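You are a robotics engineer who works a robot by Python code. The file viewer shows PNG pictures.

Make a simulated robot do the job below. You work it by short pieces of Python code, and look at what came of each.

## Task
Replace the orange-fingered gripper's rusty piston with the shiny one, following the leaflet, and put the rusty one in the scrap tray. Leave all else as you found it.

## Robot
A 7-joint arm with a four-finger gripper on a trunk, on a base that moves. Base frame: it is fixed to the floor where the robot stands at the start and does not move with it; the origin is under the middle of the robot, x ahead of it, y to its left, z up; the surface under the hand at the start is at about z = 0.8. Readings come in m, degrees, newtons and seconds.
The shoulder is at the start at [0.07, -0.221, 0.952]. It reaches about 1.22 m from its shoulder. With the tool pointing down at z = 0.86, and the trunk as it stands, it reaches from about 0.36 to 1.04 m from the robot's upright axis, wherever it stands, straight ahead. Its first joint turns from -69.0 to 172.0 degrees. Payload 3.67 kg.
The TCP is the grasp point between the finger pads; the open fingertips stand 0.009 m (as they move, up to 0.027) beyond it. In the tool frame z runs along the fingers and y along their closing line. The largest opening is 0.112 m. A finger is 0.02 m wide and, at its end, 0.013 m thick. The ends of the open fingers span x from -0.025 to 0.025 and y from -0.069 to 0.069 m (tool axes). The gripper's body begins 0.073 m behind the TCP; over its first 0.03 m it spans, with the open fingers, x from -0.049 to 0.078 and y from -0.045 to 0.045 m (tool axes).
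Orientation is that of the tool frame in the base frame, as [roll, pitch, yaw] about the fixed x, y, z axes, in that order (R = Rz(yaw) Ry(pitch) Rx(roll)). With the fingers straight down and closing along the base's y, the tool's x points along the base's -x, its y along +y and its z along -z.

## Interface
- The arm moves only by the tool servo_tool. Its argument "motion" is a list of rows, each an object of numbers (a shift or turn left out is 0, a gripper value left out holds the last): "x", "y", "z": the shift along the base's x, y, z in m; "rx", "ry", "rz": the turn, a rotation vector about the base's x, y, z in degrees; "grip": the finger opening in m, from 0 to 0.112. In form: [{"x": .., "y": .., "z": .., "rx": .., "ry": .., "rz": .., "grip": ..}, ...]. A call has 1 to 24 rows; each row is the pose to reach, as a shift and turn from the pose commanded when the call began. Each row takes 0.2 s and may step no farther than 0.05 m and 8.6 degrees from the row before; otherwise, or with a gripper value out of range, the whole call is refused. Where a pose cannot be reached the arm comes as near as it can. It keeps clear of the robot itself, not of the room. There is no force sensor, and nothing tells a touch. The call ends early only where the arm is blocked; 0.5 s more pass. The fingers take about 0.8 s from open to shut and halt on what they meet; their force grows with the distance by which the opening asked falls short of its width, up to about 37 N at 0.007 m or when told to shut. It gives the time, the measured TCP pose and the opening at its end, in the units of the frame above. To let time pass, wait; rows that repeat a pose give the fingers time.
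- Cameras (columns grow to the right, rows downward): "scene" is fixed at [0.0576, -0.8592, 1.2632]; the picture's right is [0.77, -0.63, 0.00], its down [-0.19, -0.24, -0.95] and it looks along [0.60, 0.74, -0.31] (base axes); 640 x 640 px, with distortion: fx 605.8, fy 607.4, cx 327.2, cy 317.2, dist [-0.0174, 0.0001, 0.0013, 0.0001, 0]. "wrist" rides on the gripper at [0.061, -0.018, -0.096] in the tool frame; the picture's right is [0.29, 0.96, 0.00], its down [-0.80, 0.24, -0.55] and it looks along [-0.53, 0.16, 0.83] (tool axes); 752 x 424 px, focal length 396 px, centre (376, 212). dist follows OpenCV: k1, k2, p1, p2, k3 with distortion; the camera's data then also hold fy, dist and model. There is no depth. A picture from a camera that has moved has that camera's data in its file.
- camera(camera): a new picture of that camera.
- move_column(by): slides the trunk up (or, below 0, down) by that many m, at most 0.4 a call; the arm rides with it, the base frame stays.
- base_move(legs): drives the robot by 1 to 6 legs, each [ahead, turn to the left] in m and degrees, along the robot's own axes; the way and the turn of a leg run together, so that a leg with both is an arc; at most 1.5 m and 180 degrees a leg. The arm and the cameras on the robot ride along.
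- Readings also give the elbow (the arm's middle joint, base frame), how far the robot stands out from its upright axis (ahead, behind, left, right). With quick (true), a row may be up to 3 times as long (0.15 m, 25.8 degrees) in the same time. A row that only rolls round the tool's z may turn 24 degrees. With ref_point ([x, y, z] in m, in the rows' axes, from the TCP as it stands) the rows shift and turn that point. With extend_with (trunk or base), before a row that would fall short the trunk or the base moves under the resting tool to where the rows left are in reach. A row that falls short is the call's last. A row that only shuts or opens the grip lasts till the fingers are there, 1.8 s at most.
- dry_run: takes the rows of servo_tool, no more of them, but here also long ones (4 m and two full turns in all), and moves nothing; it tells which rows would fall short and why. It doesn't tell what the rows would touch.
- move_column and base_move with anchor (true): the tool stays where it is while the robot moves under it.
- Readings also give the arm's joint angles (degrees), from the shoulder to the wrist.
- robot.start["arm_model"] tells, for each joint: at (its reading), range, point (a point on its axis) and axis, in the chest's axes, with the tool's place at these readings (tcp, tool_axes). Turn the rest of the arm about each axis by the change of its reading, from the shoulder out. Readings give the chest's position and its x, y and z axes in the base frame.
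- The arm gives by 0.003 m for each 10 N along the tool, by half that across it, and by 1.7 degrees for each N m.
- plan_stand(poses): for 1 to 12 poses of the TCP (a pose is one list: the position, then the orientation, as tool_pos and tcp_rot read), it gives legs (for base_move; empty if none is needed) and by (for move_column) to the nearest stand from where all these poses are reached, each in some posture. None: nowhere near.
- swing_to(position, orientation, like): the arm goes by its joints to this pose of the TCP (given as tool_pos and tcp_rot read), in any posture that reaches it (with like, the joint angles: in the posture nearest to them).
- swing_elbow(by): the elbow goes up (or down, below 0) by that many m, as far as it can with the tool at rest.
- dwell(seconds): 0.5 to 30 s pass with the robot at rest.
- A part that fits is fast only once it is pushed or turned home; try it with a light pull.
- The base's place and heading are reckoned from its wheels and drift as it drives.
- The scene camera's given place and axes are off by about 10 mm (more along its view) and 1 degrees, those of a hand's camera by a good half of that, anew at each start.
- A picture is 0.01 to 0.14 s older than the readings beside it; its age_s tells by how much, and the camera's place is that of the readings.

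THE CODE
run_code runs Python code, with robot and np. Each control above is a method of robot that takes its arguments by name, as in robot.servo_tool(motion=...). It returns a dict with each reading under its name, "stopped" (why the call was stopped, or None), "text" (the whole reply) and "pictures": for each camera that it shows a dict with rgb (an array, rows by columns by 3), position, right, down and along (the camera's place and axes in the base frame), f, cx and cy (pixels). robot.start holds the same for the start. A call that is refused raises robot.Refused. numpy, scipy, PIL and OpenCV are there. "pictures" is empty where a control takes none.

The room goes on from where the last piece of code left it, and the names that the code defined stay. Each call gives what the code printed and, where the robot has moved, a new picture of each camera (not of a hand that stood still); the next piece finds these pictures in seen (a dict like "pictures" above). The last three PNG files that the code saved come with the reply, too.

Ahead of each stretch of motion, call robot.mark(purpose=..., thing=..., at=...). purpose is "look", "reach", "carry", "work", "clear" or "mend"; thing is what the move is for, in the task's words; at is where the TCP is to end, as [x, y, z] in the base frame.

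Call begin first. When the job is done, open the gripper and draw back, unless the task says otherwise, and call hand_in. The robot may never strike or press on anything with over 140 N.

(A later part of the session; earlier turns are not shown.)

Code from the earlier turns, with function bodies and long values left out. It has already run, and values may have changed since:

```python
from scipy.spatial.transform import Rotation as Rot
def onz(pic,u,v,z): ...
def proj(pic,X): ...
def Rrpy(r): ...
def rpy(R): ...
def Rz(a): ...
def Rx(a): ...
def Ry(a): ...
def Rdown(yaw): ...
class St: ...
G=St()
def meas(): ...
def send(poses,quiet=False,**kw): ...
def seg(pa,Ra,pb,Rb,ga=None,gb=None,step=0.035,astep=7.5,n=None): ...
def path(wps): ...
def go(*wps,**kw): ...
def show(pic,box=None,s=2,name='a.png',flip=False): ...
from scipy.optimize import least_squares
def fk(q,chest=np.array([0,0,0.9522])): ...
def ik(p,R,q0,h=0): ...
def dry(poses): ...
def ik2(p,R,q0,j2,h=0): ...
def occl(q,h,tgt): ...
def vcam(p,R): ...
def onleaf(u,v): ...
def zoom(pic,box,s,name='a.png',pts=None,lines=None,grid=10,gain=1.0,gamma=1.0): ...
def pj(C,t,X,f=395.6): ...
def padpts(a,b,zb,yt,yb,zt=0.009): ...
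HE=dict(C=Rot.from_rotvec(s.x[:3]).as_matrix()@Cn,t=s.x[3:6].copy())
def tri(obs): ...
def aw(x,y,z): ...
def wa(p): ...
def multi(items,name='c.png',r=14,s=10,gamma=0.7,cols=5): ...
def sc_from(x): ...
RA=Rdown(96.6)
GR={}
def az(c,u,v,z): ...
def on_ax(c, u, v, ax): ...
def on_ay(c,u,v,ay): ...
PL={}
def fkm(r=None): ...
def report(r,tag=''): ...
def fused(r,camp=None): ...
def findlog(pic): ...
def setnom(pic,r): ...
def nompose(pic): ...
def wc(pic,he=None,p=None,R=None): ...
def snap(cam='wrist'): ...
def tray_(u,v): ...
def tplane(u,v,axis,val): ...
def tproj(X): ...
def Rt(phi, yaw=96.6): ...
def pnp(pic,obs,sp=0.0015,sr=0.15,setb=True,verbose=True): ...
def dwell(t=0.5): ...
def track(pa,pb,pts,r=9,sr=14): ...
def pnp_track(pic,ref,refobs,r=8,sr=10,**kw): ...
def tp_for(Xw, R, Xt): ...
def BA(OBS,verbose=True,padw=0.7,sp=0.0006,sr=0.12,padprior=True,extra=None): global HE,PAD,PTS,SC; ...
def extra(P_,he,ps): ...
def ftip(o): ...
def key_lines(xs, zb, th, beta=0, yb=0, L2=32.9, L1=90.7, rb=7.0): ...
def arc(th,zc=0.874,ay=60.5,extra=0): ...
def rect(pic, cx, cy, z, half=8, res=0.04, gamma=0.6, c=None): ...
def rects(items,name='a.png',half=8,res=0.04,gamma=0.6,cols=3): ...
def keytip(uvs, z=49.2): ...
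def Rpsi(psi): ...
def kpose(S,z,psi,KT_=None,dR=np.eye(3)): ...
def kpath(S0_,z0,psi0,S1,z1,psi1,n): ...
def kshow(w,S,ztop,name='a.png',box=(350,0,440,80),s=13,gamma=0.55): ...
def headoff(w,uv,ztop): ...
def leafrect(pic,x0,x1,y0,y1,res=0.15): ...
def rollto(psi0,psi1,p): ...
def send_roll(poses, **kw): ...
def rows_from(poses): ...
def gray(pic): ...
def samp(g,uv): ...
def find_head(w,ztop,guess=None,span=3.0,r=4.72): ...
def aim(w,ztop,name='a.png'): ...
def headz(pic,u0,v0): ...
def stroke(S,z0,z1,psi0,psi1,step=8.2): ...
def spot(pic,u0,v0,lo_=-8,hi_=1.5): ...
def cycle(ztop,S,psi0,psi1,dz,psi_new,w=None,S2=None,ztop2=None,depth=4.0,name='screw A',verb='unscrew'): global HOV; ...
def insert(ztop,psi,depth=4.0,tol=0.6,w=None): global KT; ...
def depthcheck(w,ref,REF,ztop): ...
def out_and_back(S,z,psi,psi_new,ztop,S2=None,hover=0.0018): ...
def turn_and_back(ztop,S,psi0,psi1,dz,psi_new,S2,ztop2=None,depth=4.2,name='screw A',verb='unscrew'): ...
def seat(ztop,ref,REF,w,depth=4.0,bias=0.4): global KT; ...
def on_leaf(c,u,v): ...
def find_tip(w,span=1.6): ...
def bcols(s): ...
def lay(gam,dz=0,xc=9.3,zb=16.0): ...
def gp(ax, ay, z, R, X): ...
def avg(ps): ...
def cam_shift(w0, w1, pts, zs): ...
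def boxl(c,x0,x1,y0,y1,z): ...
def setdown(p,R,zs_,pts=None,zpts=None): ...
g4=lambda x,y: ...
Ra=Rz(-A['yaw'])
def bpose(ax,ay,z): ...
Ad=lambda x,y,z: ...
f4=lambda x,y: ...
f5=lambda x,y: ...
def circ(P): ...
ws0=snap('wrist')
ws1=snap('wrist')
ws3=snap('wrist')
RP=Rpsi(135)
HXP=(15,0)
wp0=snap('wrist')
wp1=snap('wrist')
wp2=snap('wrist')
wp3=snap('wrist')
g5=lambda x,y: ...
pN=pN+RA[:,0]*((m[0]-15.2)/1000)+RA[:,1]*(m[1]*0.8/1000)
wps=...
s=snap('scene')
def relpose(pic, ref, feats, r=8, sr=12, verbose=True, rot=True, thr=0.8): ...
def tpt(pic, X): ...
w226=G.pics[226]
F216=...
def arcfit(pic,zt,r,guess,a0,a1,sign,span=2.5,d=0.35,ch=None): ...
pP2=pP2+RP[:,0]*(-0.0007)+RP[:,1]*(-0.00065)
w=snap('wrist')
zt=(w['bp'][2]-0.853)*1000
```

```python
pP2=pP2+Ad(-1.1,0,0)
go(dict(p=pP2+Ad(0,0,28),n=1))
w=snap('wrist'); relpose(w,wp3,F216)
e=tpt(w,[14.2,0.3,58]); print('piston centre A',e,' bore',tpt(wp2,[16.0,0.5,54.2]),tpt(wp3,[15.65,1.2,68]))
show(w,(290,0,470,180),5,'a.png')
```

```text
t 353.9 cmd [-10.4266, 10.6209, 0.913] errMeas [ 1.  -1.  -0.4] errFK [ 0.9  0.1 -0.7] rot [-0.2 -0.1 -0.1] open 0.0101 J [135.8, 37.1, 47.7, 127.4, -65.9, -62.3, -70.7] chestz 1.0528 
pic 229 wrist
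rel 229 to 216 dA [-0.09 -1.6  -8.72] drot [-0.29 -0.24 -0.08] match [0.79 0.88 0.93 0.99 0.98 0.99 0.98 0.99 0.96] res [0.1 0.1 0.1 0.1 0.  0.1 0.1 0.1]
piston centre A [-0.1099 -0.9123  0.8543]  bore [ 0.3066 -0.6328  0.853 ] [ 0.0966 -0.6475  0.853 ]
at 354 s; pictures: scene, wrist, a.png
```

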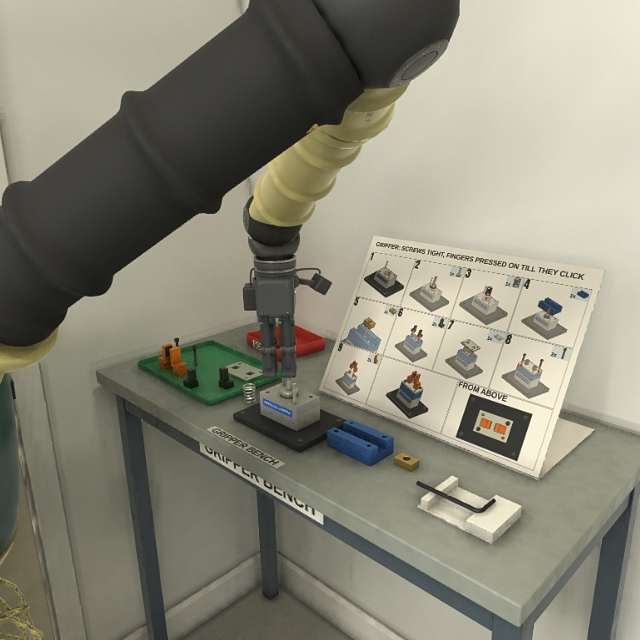

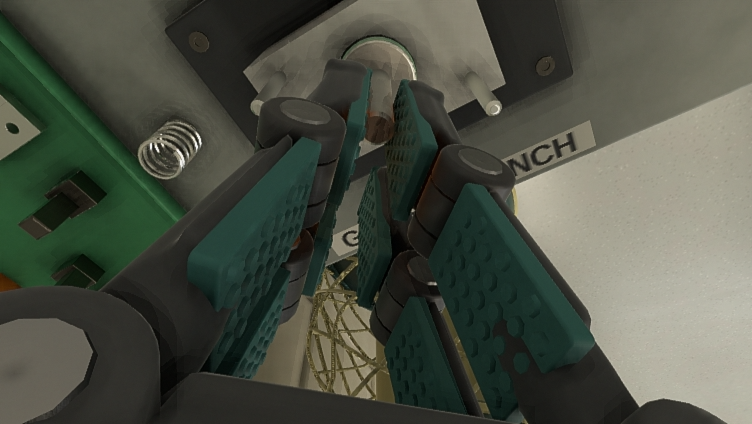

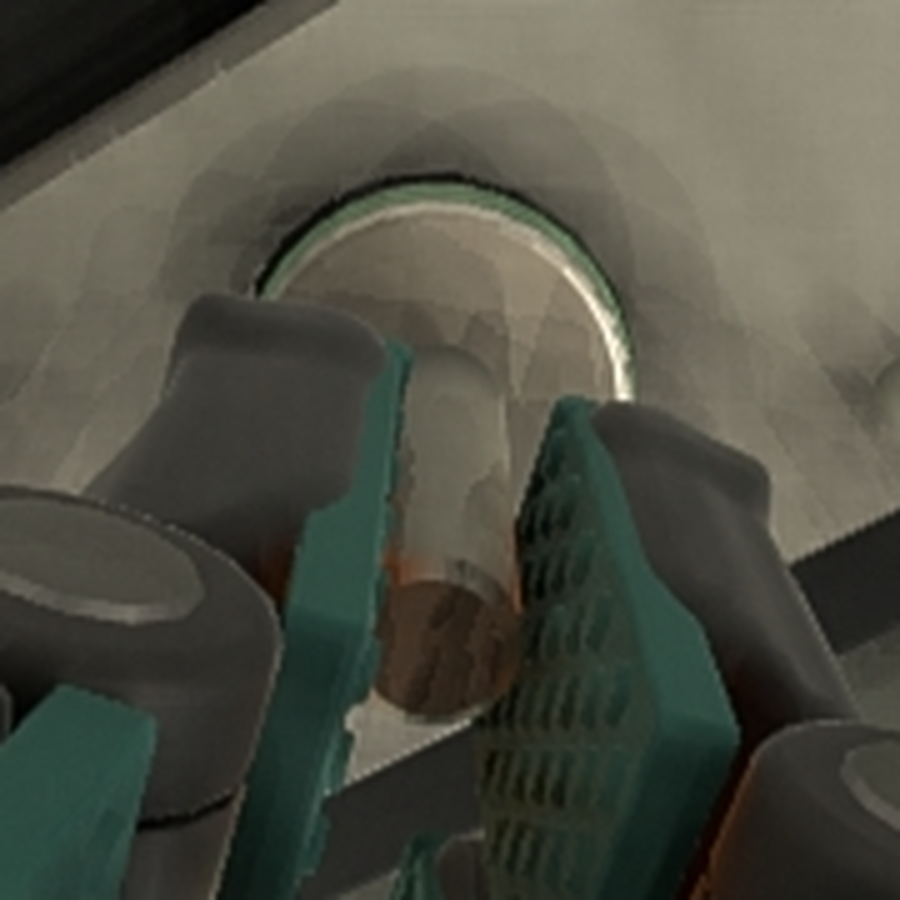

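```python
pP2=pP2+Ad(0.2,0.25,0)
def zerr(): return (meas()[0][2]-G.p[2])*1000, (fkm(G.last)[0][2]-G.p[2])*1000
go(dict(p=pP2+Ad(0,0,21),step=0.0018))
w=snap('wrist'); relpose(w,wp3,F216); print(tpt(w,[14.2,0.3,58]),zerr())
if (w['bp'][2]-G.p[2])<0.0018:
    go(dict(p=pP2+Ad(0,0,3),step=0.0045),dict(p=pP2+Ad(0,0,-1.2),step=0.0021))
    w=snap('wrist'); relpose(w,wp3,F216); print(tpt(w,[14.2,0.3,58]),zerr(),wa(w['bp']),wa(wp1['bp']))
show(w,(290,0,470,180),5,'a.png')
```

```text
t 354.9 cmd [-10.2266, 10.8709, 0.906] errMeas [-0.4 -0.1  0.6] errFK [-0.1  1.5  0.7] rot [-0.2 -0.1 -0.2] open 0.0101 J [135.5, 36.7, 47.4, 127.6, -66.4, -61.7, -70.1] chestz 1.0528 
pic 230 wrist
rel 230 to 216 dA [ -0.64   0.14 -14.22] drot [-0.33 -0.24 -0.16] match [0.84 0.86 0.94 0.98 0.98 0.99 0.98 0.98 0.82] res [0.2 0.5 0.3 0.2 0.2 0.3 0.2 0.1 0.3]
[-0.6662  0.7666  0.8489] (np.float64(0.5999999999999339), np.float64(0.6573843843726834))
 t 356.3 cmd [-10.2266, 10.8709, 0.8838] errMeas [ 0.2 -0.1 -0.1] errFK [1.  1.  1.2] rot [-0.2 -0.  -0.1] open 0.0101 J [133.6, 36.4, 46.7, 127.8, -68.7, -60.3, -69.1] chestz 1.0519 
pic 231 wrist
rel 231 to 216 dA [  0.48   0.01 -36.97] drot [-0.29 -0.11 -0.05] match [0.59 0.65 0.88 0.99 0.98 0.98 0.97 0.97 0.45] res [0.7 0.7 0.3 0.7 0.2 0.5]
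[0.3343 0.6935 0.8261] (np.float64(-0.09999999999998899), np.float64(1.2021263836544671)) [-9.3354 11.1257  0.8841] [-10.2616   9.9846   0.885 ]
at 356 s; pictures: scene, wrist, a.png
```

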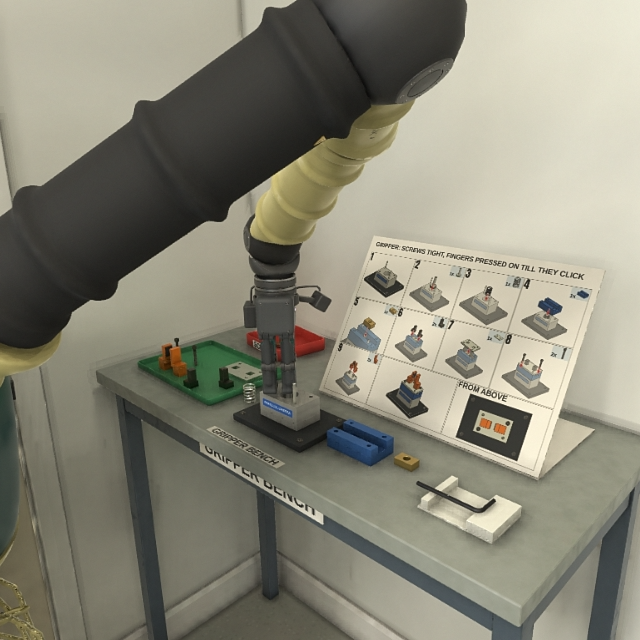

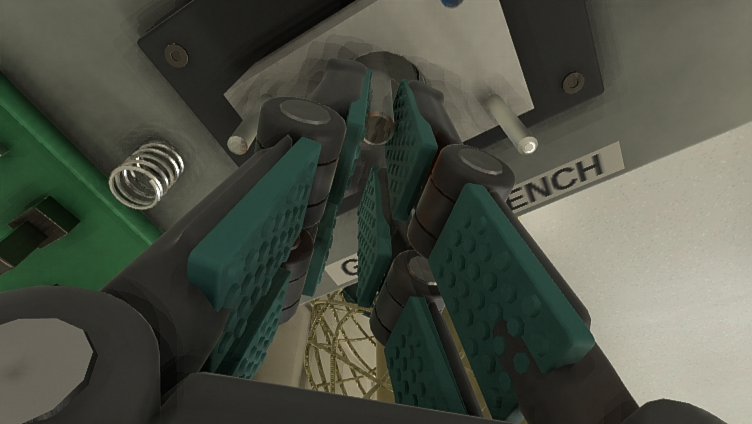

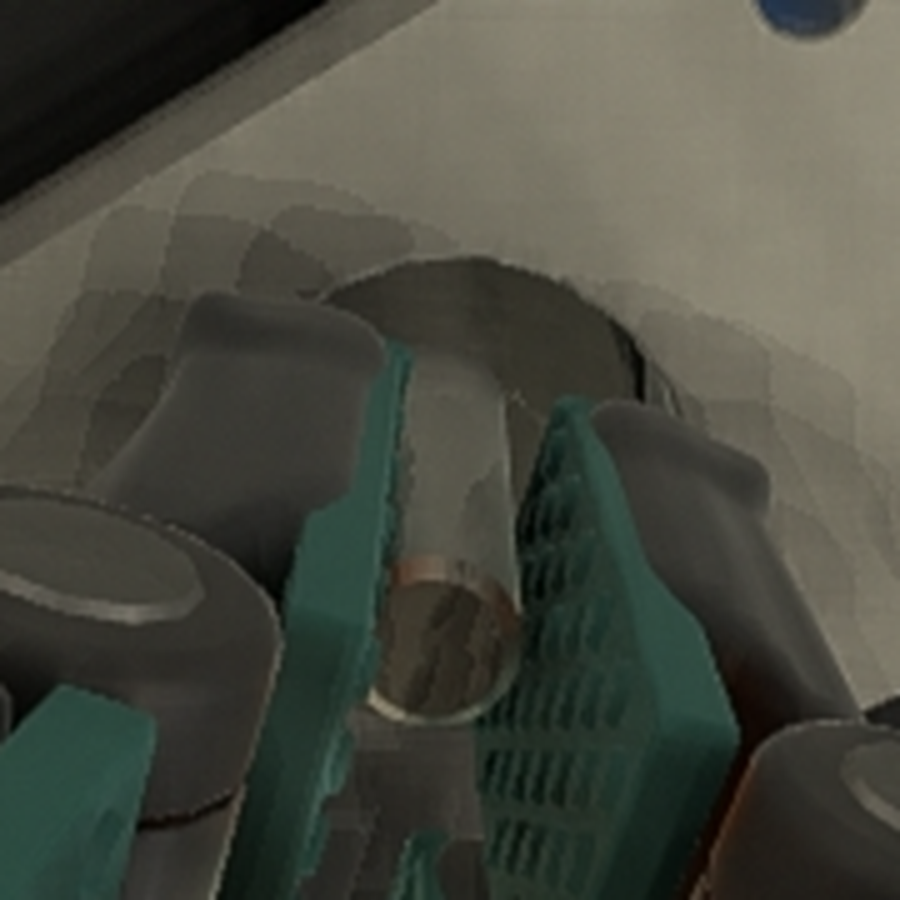

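```python
pP2=pP2+Ad(0,-0.9,0)
go(dict(p=pP2+Ad(0,0,-1.2),n=1),dict(p=pP2+Ad(0,0,-3),n=1))
w=snap('wrist'); relpose(w,wp3,F216); print(tpt(w,[14.2,0.3,58]),zerr(),wa(w['bp']))
```

```text
t 356.9 cmd [-10.2266, 9.9709, 0.882] errMeas [0.3 0.5 1.6] errFK [1.5 1.8 2.4] rot [-0.1 -0.1 -0.2] open 0.0101 J [133.6, 36.4, 46.6, 127.8, -68.8, -60.1, -69.0] chestz 1.052 
pic 232 wrist
rel 232 to 216 dA [  0.52  -0.12 -37.05] drot [-0.29 -0.21 -0.04] match [0.58 0.65 0.9  0.98 0.98 0.97 0.97 0.98 0.45] res [0.6 0.7 0.2 0.5 0.2 0.3]
[0.4743 0.5775 0.826 ] (np.float64(1.6000000000000458), np.float64(2.384514071415156)) [-9.2984 11.0009  0.884 ]
at 357 s; pictures: scene, wrist
```

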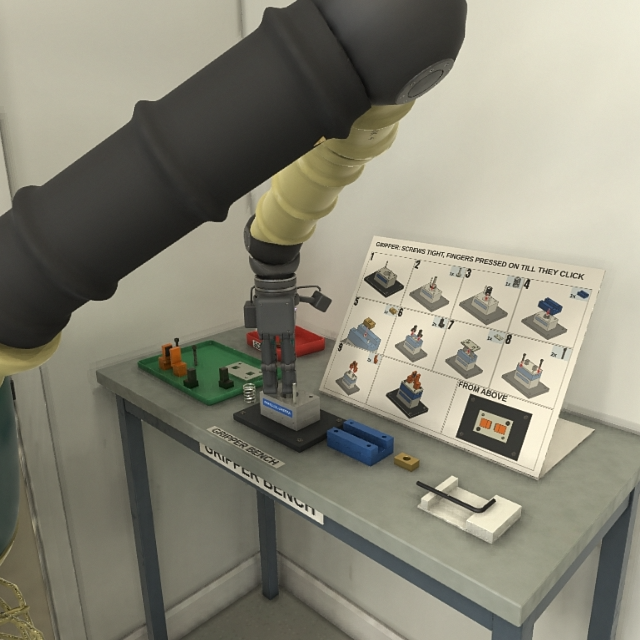

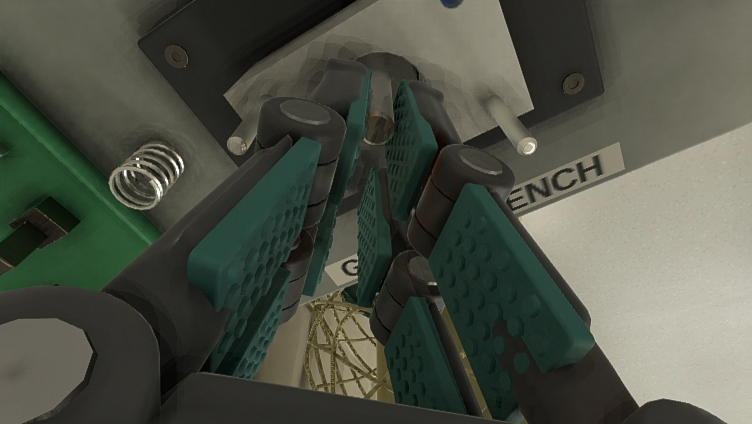

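```python
pP2=pP2+Ad(-0.1,-0.3,0)
go(dict(p=pP2+Ad(0,0,-0.5),n=1),dict(p=pP2+Ad(0,0,-0.5),n=1))
w=snap('wrist'); relpose(w,wp3,F216); print(tpt(w,[14.2,0.3,58]),zerr(),wa(w['bp']))
zt=(w['bp'][2]-0.853)*1000; print(arcfit(w,zt,15.3,(14.2,0),-30,50,1),zt)
```

```text
t 357.7 cmd [-10.3266, 9.6709, 0.8845] errMeas [ 0.9  0.7 -0.1] errFK [0.1 2.2 0.4] rot [-0.1  0.  -0.2] open 0.0101 J [133.7, 36.4, 46.6, 127.9, -68.6, -60.2, -69.1] chestz 1.0519 
pic 233 wrist
rel 233 to 216 dA [  0.06  -0.21 -36.37] drot [-0.3  -0.14 -0.04] match [0.61 0.68 0.88 0.98 0.99 0.98 0.97 0.99 0.49] res [0.7 0.8 0.3 0.4 0.2 0.3]
[-0.05    0.4753  0.8267] (np.float64(-0.10000000000010001), np.float64(0.4469362091678031)) [-9.7535 10.9097  0.8847]
(array([15.1 ,  0.55]), np.float64(0.55)) 31.66798815543459
at 358 s; pictures: scene, wrist
```

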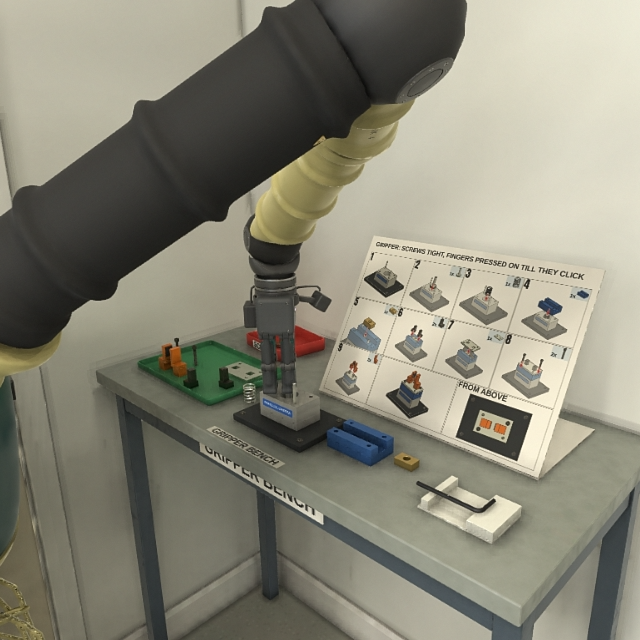

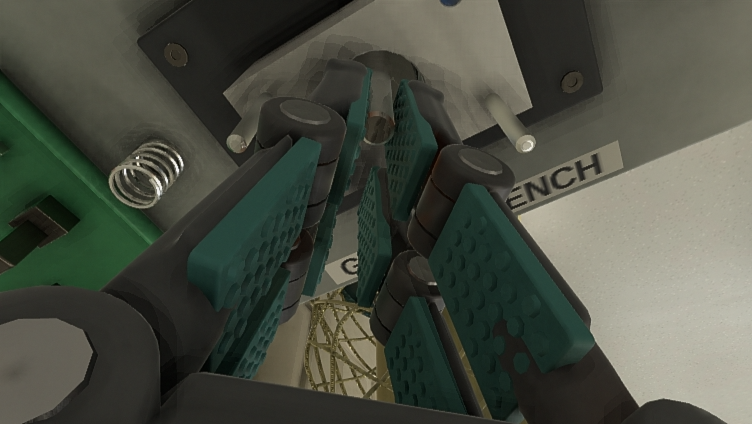

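```python
pP2=pP2+Ad(0.1,-0.6,0)
go(dict(p=pP2+Ad(0,0,-0.7),n=1))
robot.mark(purpose='clear',thing='shiny piston',at=(pP2+[0,0,0.04]).tolist())
go(dict(p=pP2+Ad(0,0,-0.7),g=0.022,n=1))
w=snap('wrist'); relpose(w,wp3,F216)
zt=(w['bp'][2]-0.853)*1000; print(arcfit(w,zt,15.3,(14.2,0),-40,50,1),zt)
show(w,(290,10,470,190),5,'a.png'); show(wp0,(290,10,470,190),5,'b.png')
```

```text
t 358.1 cmd [-10.2266, 9.0709, 0.8843] errMeas [ 0.   1.1 -0.9] errFK [-0.4  1.8  0.7] rot [-0.2 -0.1 -0.2] open 0.0101 J [133.8, 36.5, 46.5, 128.0, -68.7, -60.2, -69.1] chestz 1.0519 
 t 358.7 cmd [-10.2266, 9.0709, 0.8843] errMeas [ 0.2  0.9 -1. ] errFK [-0.3  1.3  0.8] rot [-0.1 -0.1 -0.1] open 0.0215 J [133.8, 36.6, 46.5, 128.0, -68.7, -60.2, -69.2] chestz 1.0519 
pic 234 wrist
rel 234 to 216 dA [ -0.44  -1.6  -36.86] drot [-0.27 -0.16 -0.04] match [0.62 0.64 0.85 0.99 0.87 0.99 0.97 0.99 0.47] res [1.  0.7 0.5 0.4 0.5 0.1]
(array([14.35, -0.7 ]), np.float64(0.67)) 31.18407105419685
at 359 s; pictures: scene, wrist, a.png, b.png
```

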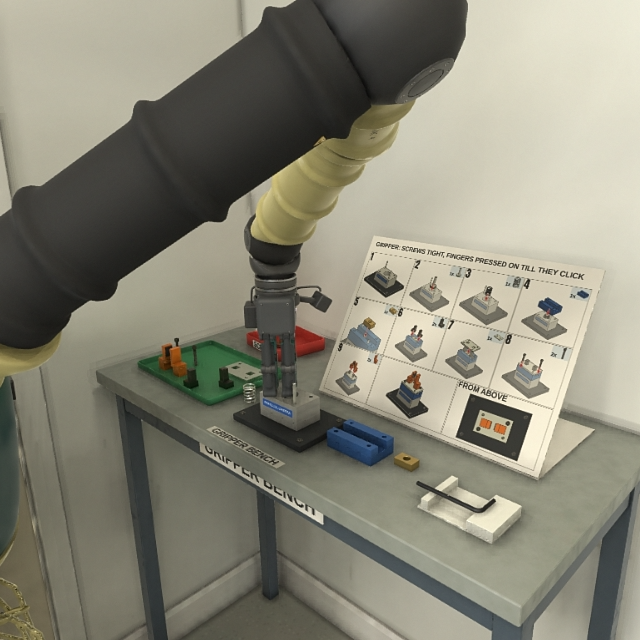

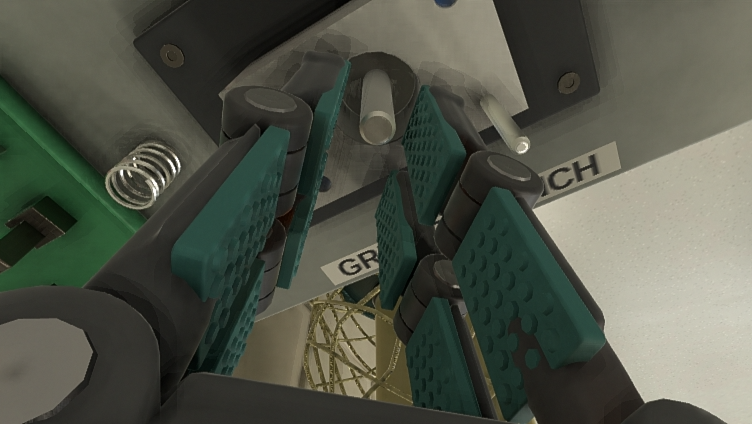

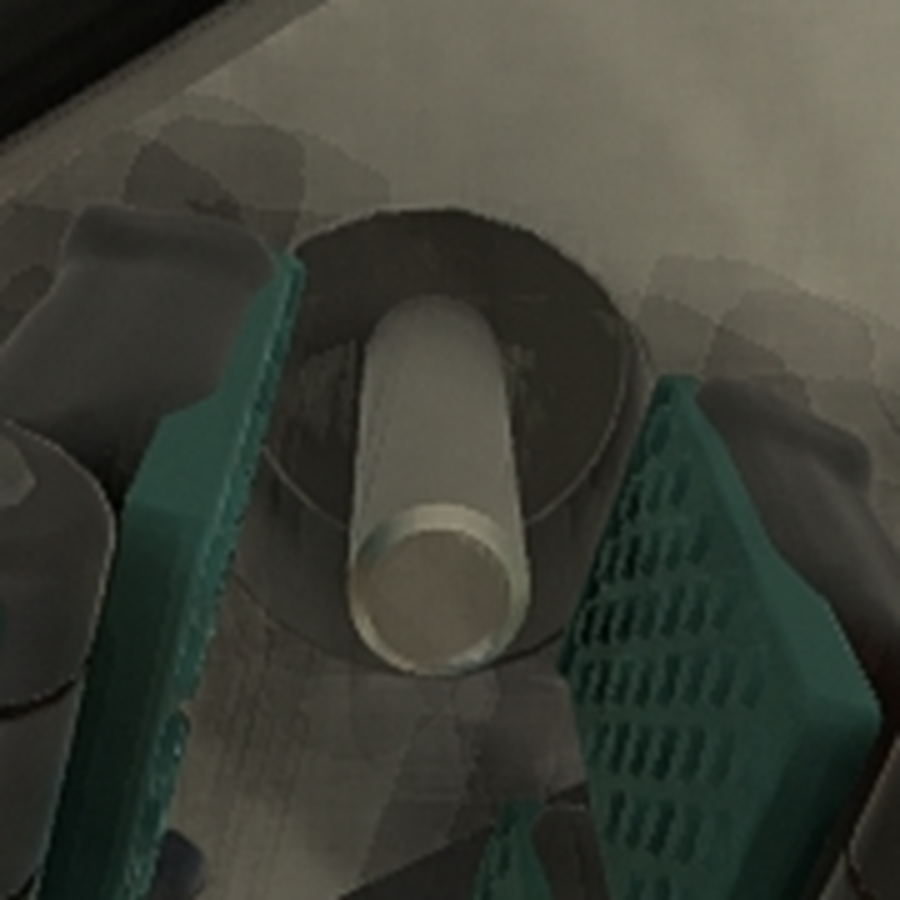

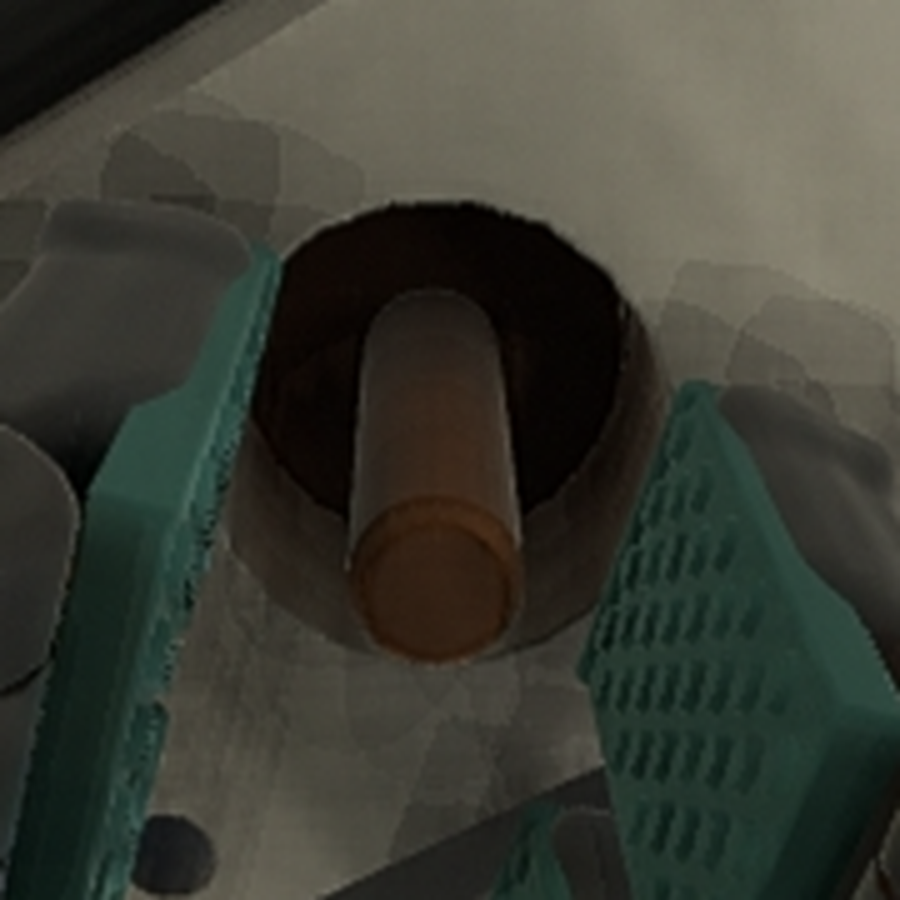

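```python
go(dict(p=pP2+Ad(0,0,34),step=0.012),quiet=True)
pS2=PL['sp']
robot.mark(purpose='reach',thing='spring',at=pS2.tolist())
wps=[dict(p=pP2+Ad(2,14,44),R=Rpsi(128),n=1,g=0.033),dict(p=aw(5,85,0.922),R=Rpsi(103),astep=8.4),dict(p=pS2+Ad(0,-3,36),R=Rpsi(91),astep=8.4),dict(p=pS2+Ad(0,0,20),R=RA,n=1),dict(p=pS2+Ad(0,0,12),step=0.004)]
print(dry(path(wps))['text'][:0])
go(*wps)
w=snap('wrist')
F210=[((572,41),0.812),((581,84),0.812),((641,117),0.8006),((24,126),0.812),((130,226),0.8105),((108,201),0.8105),((300,340),0.84),((672,128),0.8006)]
relpose(w,ws3,F210)
show(w,(270,20,490,240),4,'a.png')
```

```text
every row is in reach

 t 362.0 cmd [10.0, 115.0, 0.8617] errMeas [ 0.5  1.2 -0.5] errFK [-0.1  1.8  0.5] rot [-0.1 -0.1 -0. ] open 0.0328 J [134.6, 18.7, 44.4, 122.9, -61.0, -49.0, -21.0] chestz 1.0516 
pic 235 wrist
rel 235 to 210 dA [-0.61  0.81 11.66] drot [-0.29 -0.13  0.18] match [0.66 0.99 0.97 0.89 0.86 0.99 0.98 0.98] res [ 0.2  0.3  0.5 13.   0.3  0.4  0.3]
at 362 s; pictures: scene, wrist, a.png
```

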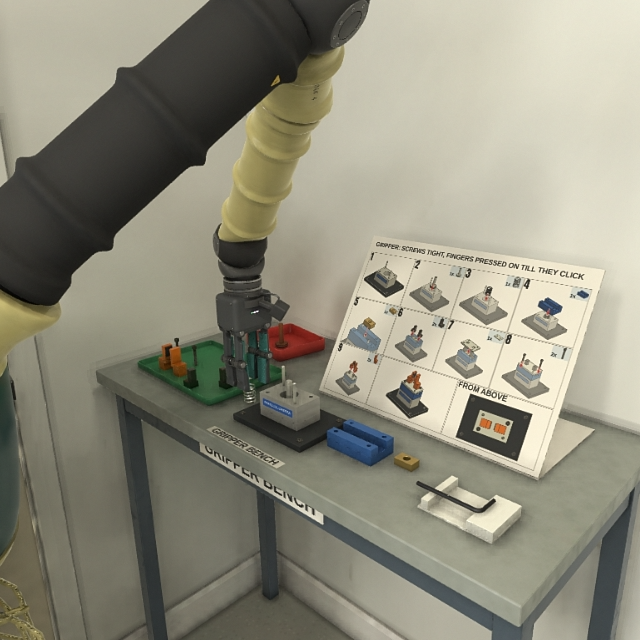

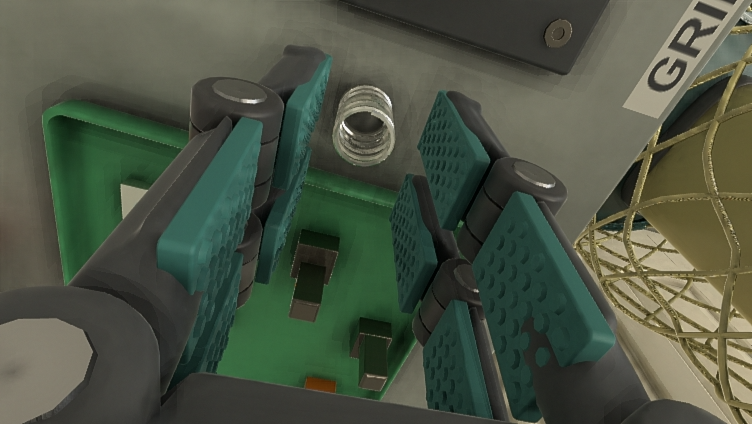

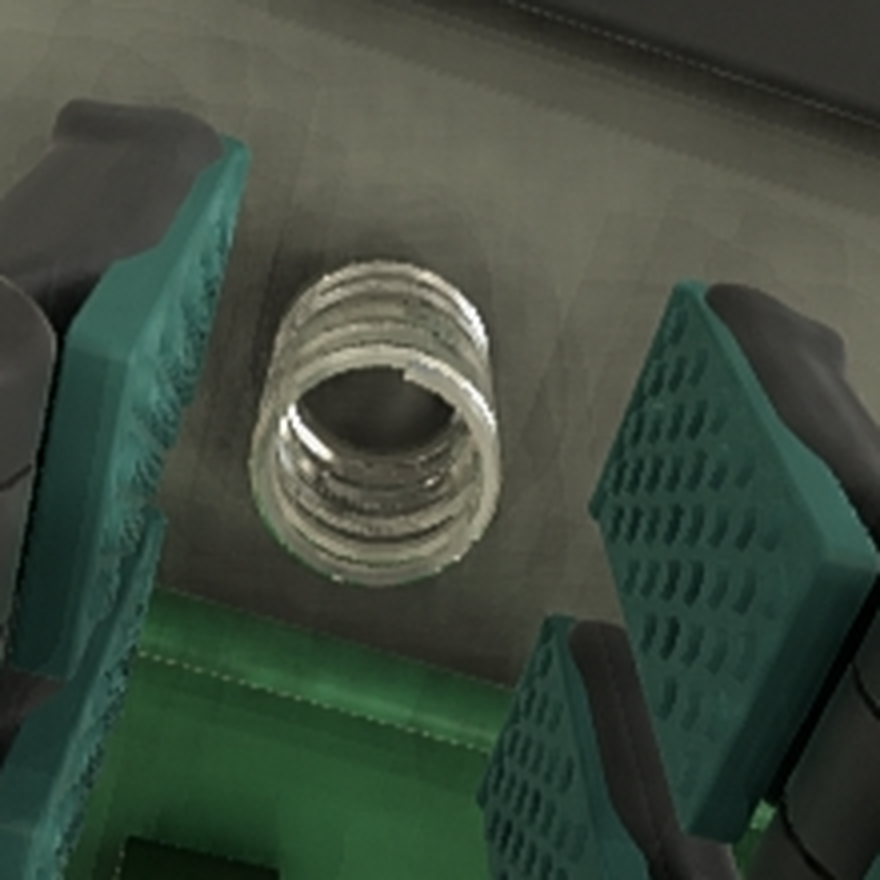

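```python
p=pS2+Ad(0.3,-0.5,0.3)
go(dict(p=p,step=0.006),dict(p=p,g=0.0145,n=1))
w1=snap('wrist')
assert 0.0165<G.last['opening']<0.020
pS=GR['sp']
robot.mark(purpose='carry',thing='spring',at=pS.tolist())
wps=[dict(p=p+Ad(0,0,8),n=1),dict(p=p+Ad(-1,-3,40),n=1),dict(p=aw(4,92,0.925),n=1),dict(p=aw(0,55,0.944),n=1),dict(p=aw(0,12,0.945),n=1),dict(p=pS+Ad(0,0,58),n=1),dict(p=pS+Ad(0,0,49),step=0.0045)]
print(dry(path(wps))['text'][:0])
go(*wps)
w=snap('wrist'); s=snap('scene')
show(w,(270,20,490,240),5,'a.png')
zoom(s,(250,330,330,420),12,'c.png',gamma=0.8,grid=5)
```

```text
t 363.4 cmd [10.3, 114.5, 0.85] errMeas [-0.9 -0.3  0.6] errFK [-0.3  1.   1.2] rot [-0.1 -0.1  0.1] open 0.018 J [134.0, 18.2, 43.6, 123.0, -61.9, -47.9, -20.6] chestz 1.0516 
pic 236 wrist
every row is in reach

 t 365.4 cmd [0.4, -0.6, 0.9315] errMeas [1.2 0.8 2. ] errFK [-0.2  1.8  2. ] rot [-0.1 -0.   0. ] open 0.018 J [142.5, 33.7, 41.2, 125.7, -59.2, -58.6, -32.3] chestz 1.0523 
pic 237 wrist
pic 238 scene
at 365 s; pictures: scene, wrist, a.png, c.png
```

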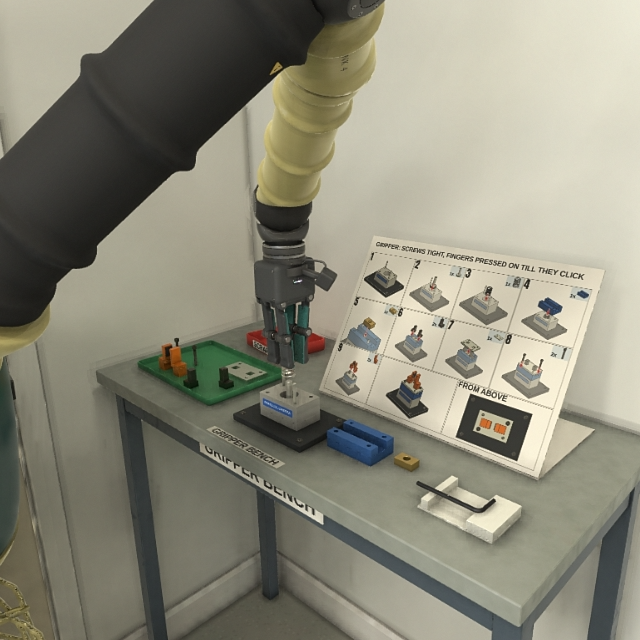

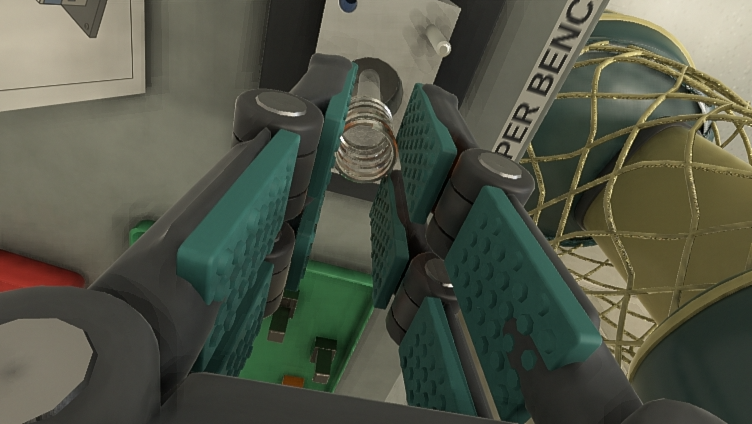

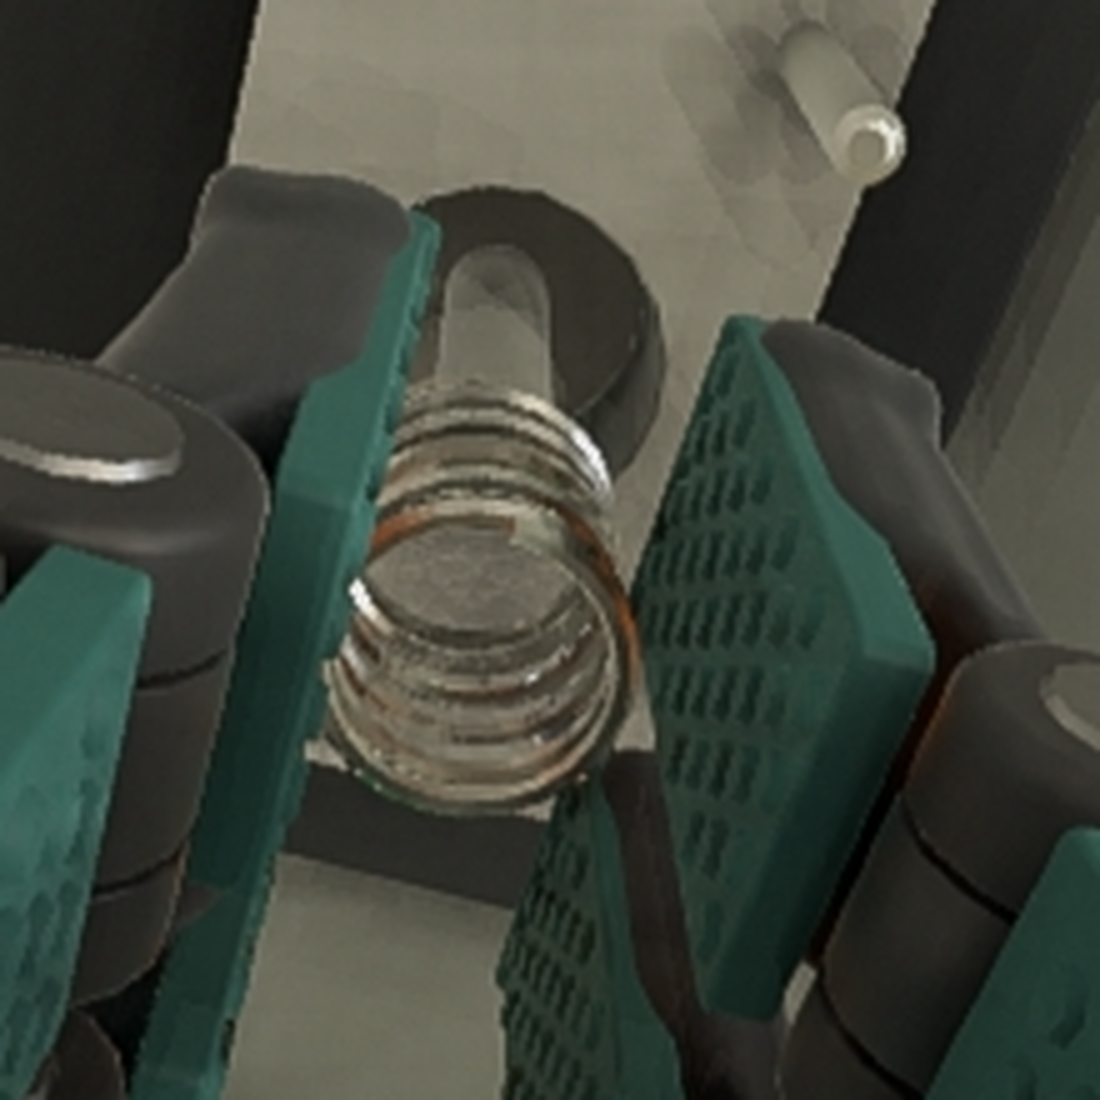

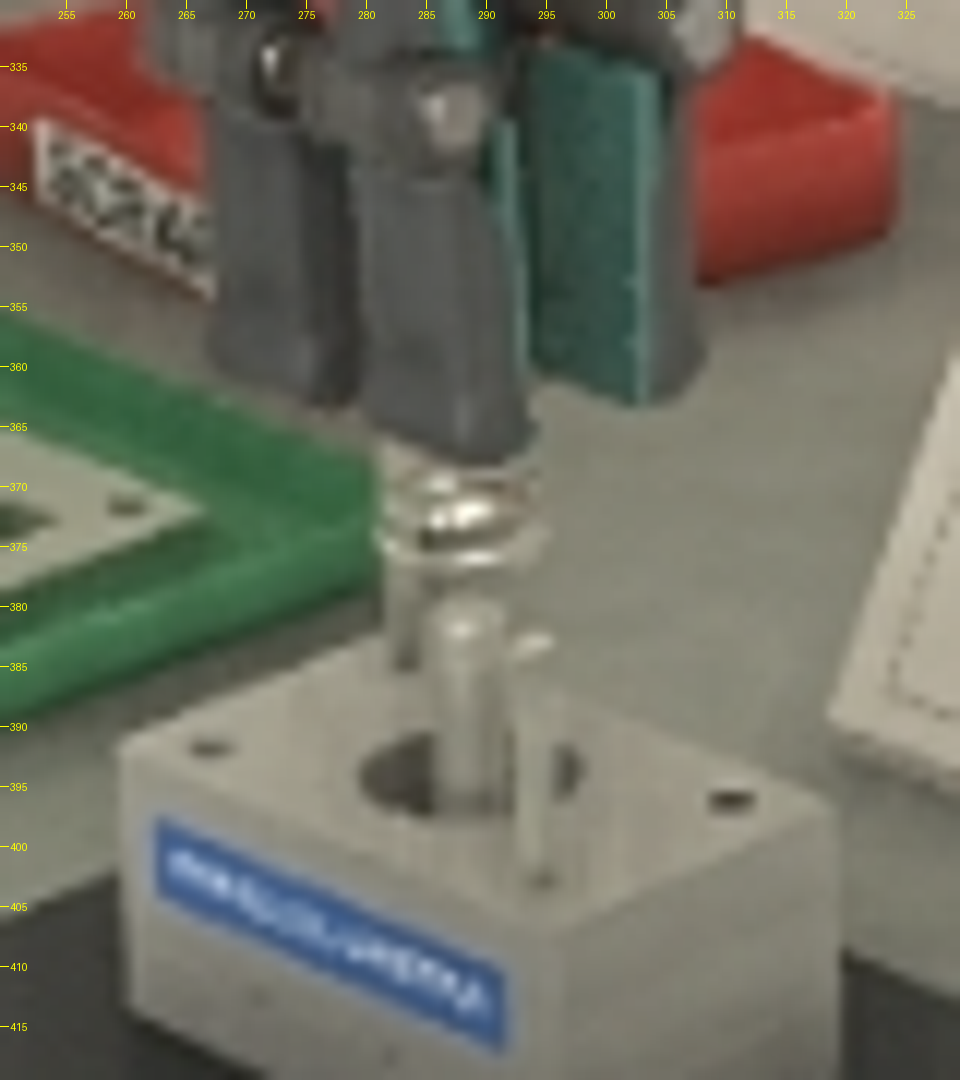

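```python
go(dict(p=pS+Ad(0,-0.3,9),step=0.008),dict(p=pS+Ad(0,-0.3,3),step=0.003))
w=snap('wrist')
F205=[((472.5,101.5),0.886),((336,28),0.853),((489,35.5),0.853),((90,133),0.803),((80,123),0.806),((540,180),0.8006),((383,345),0.812),((585,97),0.8006)]
F205=[((472.5,101.5),0.886),((336,28),0.853),((489,35.5),0.853),((90,133),0.803),((80,123),0.806),((383,345),0.812),((585,97),0.8006)]
for k in ('bp','bR'): ws1.pop(k,None)
relpose(ws0,ws1,F205); relpose(w,ws1,F205)
show(w,(270,20,490,240),5,'a.png')
```

```text
t 367.4 cmd [0.4, -0.9, 0.8855] errMeas [-1.  -1.2  0.3] errFK [-1.3 -0.1  0.4] rot [-0.1  0.   0. ] open 0.018 J [139.2, 32.6, 38.9, 126.8, -63.7, -54.3, -29.8] chestz 1.0521 
pic 239 wrist
rel 204 to 205 dA [-0.07  0.36  0.31] drot [-0.02 -0.01  0.03] match [0.88 0.98 0.99 0.99 0.9  0.94 0.97] res [0.1 0.3 0.1 0.2 0.3 0.1 0. ]
rel 239 to 205 dA [-0.55 -1.29  3.47] drot [ 0.12 -0.03  0.17] match [0.95 0.9  0.98 0.97 0.8  0.94 0.96] res [0.3 0.3 0.1 0.1 0.1 0.2]
at 367 s; pictures: scene, wrist, a.png
```

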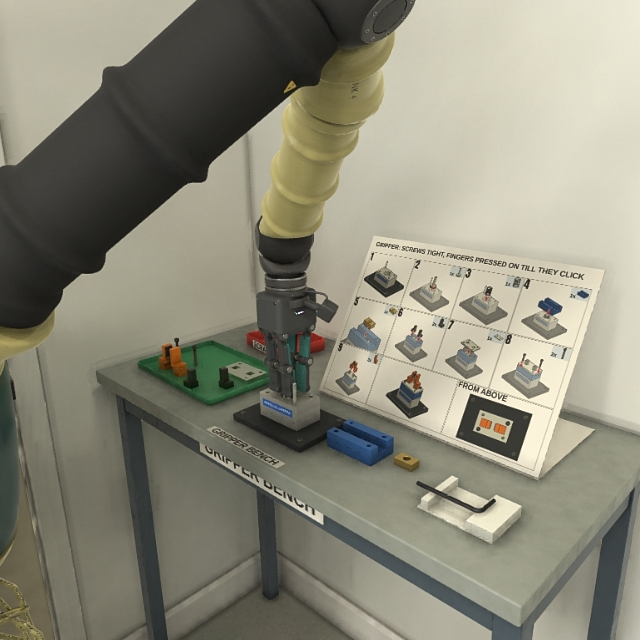

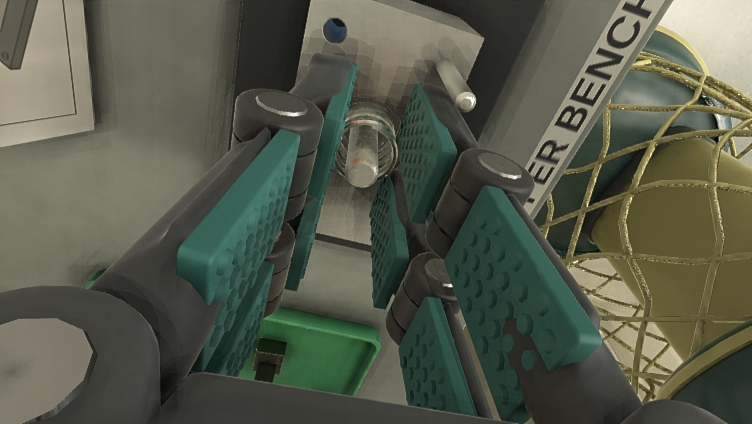

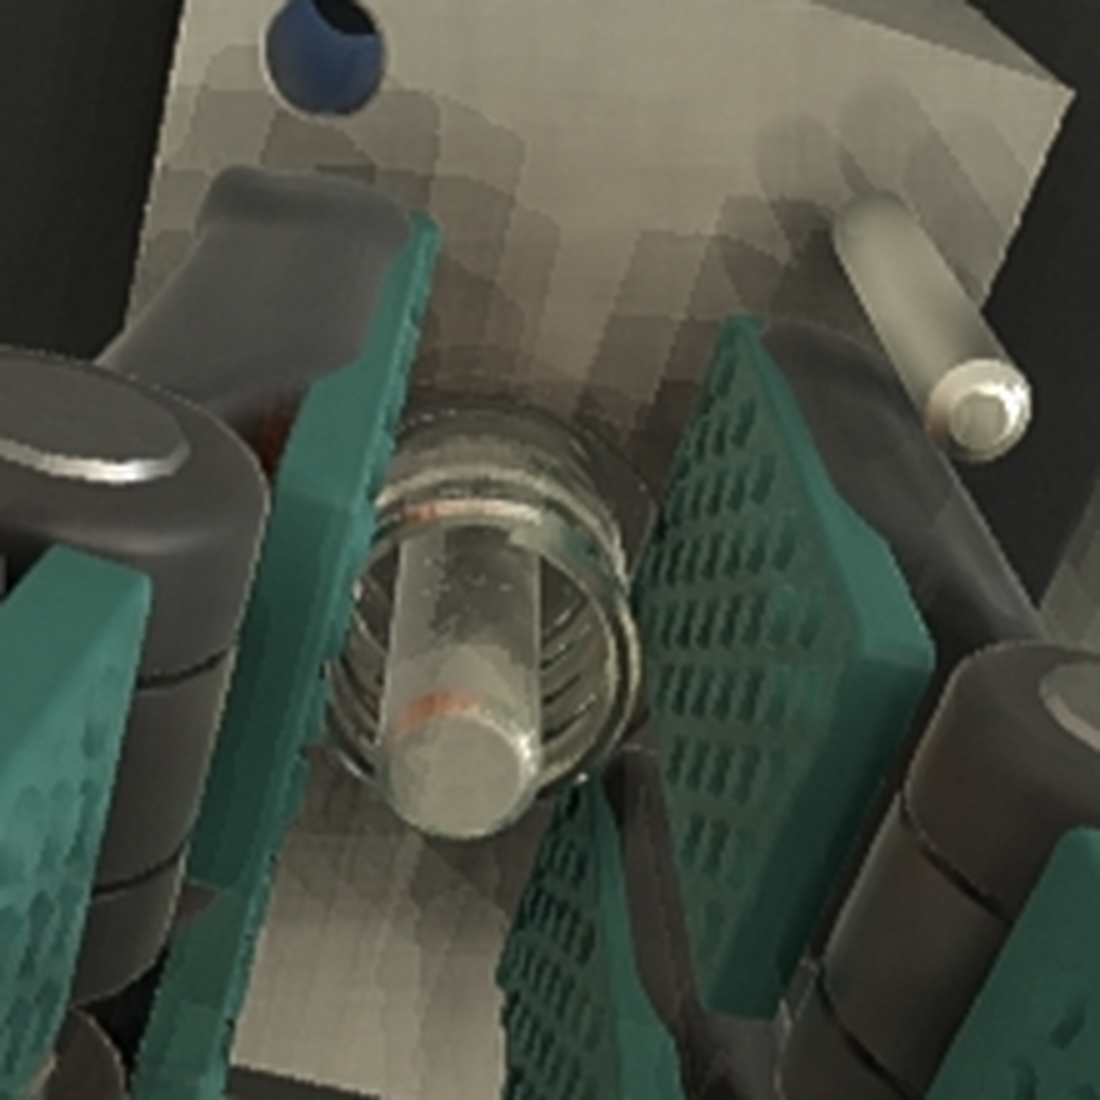

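```python
p=G.p+Ad(0.4,1.6,-1.5)
go(dict(p=p,n=1),dict(p=p,n=1))
w=snap('wrist'); pw,_=relpose(w,ws1,F205)
e=Ra@(pw-ws1['np'])*1000-np.array([0,0.75,0]); print(e)
```

```text
t 368.0 cmd [0.8, 0.7, 0.884] errMeas [ 0.7 -0.7  0.3] errFK [-0.1 -0.3  0.5] rot [-0.1  0.  -0. ] open 0.018 J [139.0, 32.3, 38.9, 126.6, -63.7, -54.1, -29.7] chestz 1.0521 
pic 240 wrist
rel 240 to 205 dA [0.56 0.66 2.15] drot [ 0.11 -0.03  0.17] match [0.98 0.95 0.98 0.98 0.86 0.74 0.98] res [0.2 0.5 0.1 0.1 0.2 0.1]
[ 0.5646 -0.0946  2.1532]
at 368 s; pictures: scene, wrist
```

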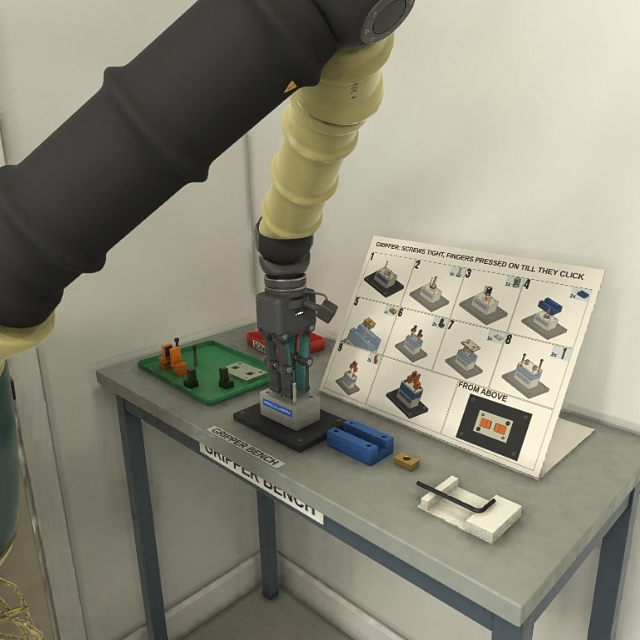

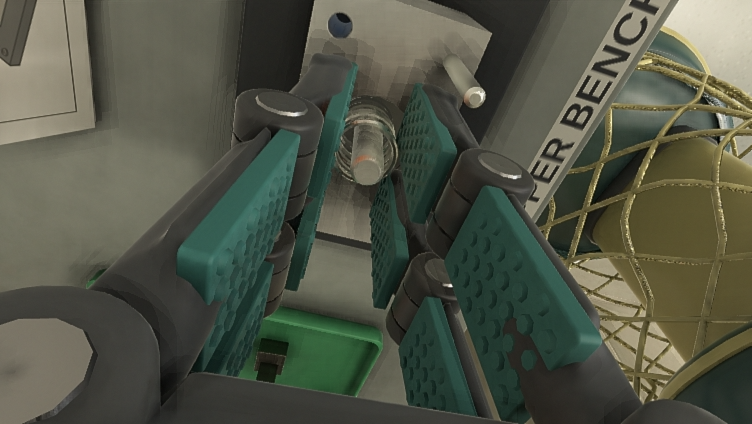

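```python
p=G.p+Ad(-0.3,0,-2.2)
go(dict(p=p,n=1),dict(p=p,n=1))
w=snap('wrist'); pw,_=relpose(w,ws1,F205)
e=Ra@(pw-ws1['np'])*1000-np.array([0,0.75,0]); print(e)
if np.hypot(e[0],e[1])<0.85:
    robot.mark(purpose='clear',thing='spring',at=(p+[0,0,0.04]).tolist())
    go(dict(p=p,g=0.034,n=1))
    w=snap('wrist'); relpose(w,ws1,F205)
    pnp_=None
    show(w,(270,20,490,240),5,'a.png')
    rects([(w,0,0,0.862),(ws0,0,0,0.862)],half=20,res=0.05,cols=2,gamma=0.7,name='b.png')
```

```text
t 368.4 cmd [0.5, 0.7, 0.8818] errMeas [-0.7 -0.5  1.5] errFK [-1.2  0.5  0.4] rot [-0.   0.   0.1] open 0.018 J [138.9, 32.2, 38.8, 126.8, -63.9, -53.8, -29.5] chestz 1.0521 
pic 241 wrist
rel 241 to 205 dA [-0.13  1.01 -0.17] drot [ 0.04 -0.    0.21] match [0.98 0.95 0.99 0.96 0.83 0.92 0.98] res [0.1 0.5 0.  0.1 0.2 0.3 0.3]
[-0.1289  0.258  -0.1729]
 t 369.2 cmd [0.5, 0.7, 0.8818] errMeas [-0.1  0.1 -0.3] errFK [-0.   1.   0.7] rot [-0.  -0.1  0.1] open 0.0344 J [138.9, 32.1, 38.8, 126.7, -63.9, -53.7, -29.5] chestz 1.0521 
pic 242 wrist
rel 242 to 205 dA [-0.1   1.53 -0.53] drot [ 0.11 -0.01  0.22] match [0.88 0.95 0.99 0.98 0.88 0.95 0.98] res [0.3 0.5 0.1 0.2 0.2 0.1 0. ]
at 369 s; pictures: scene, wrist, a.png, b.png
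```

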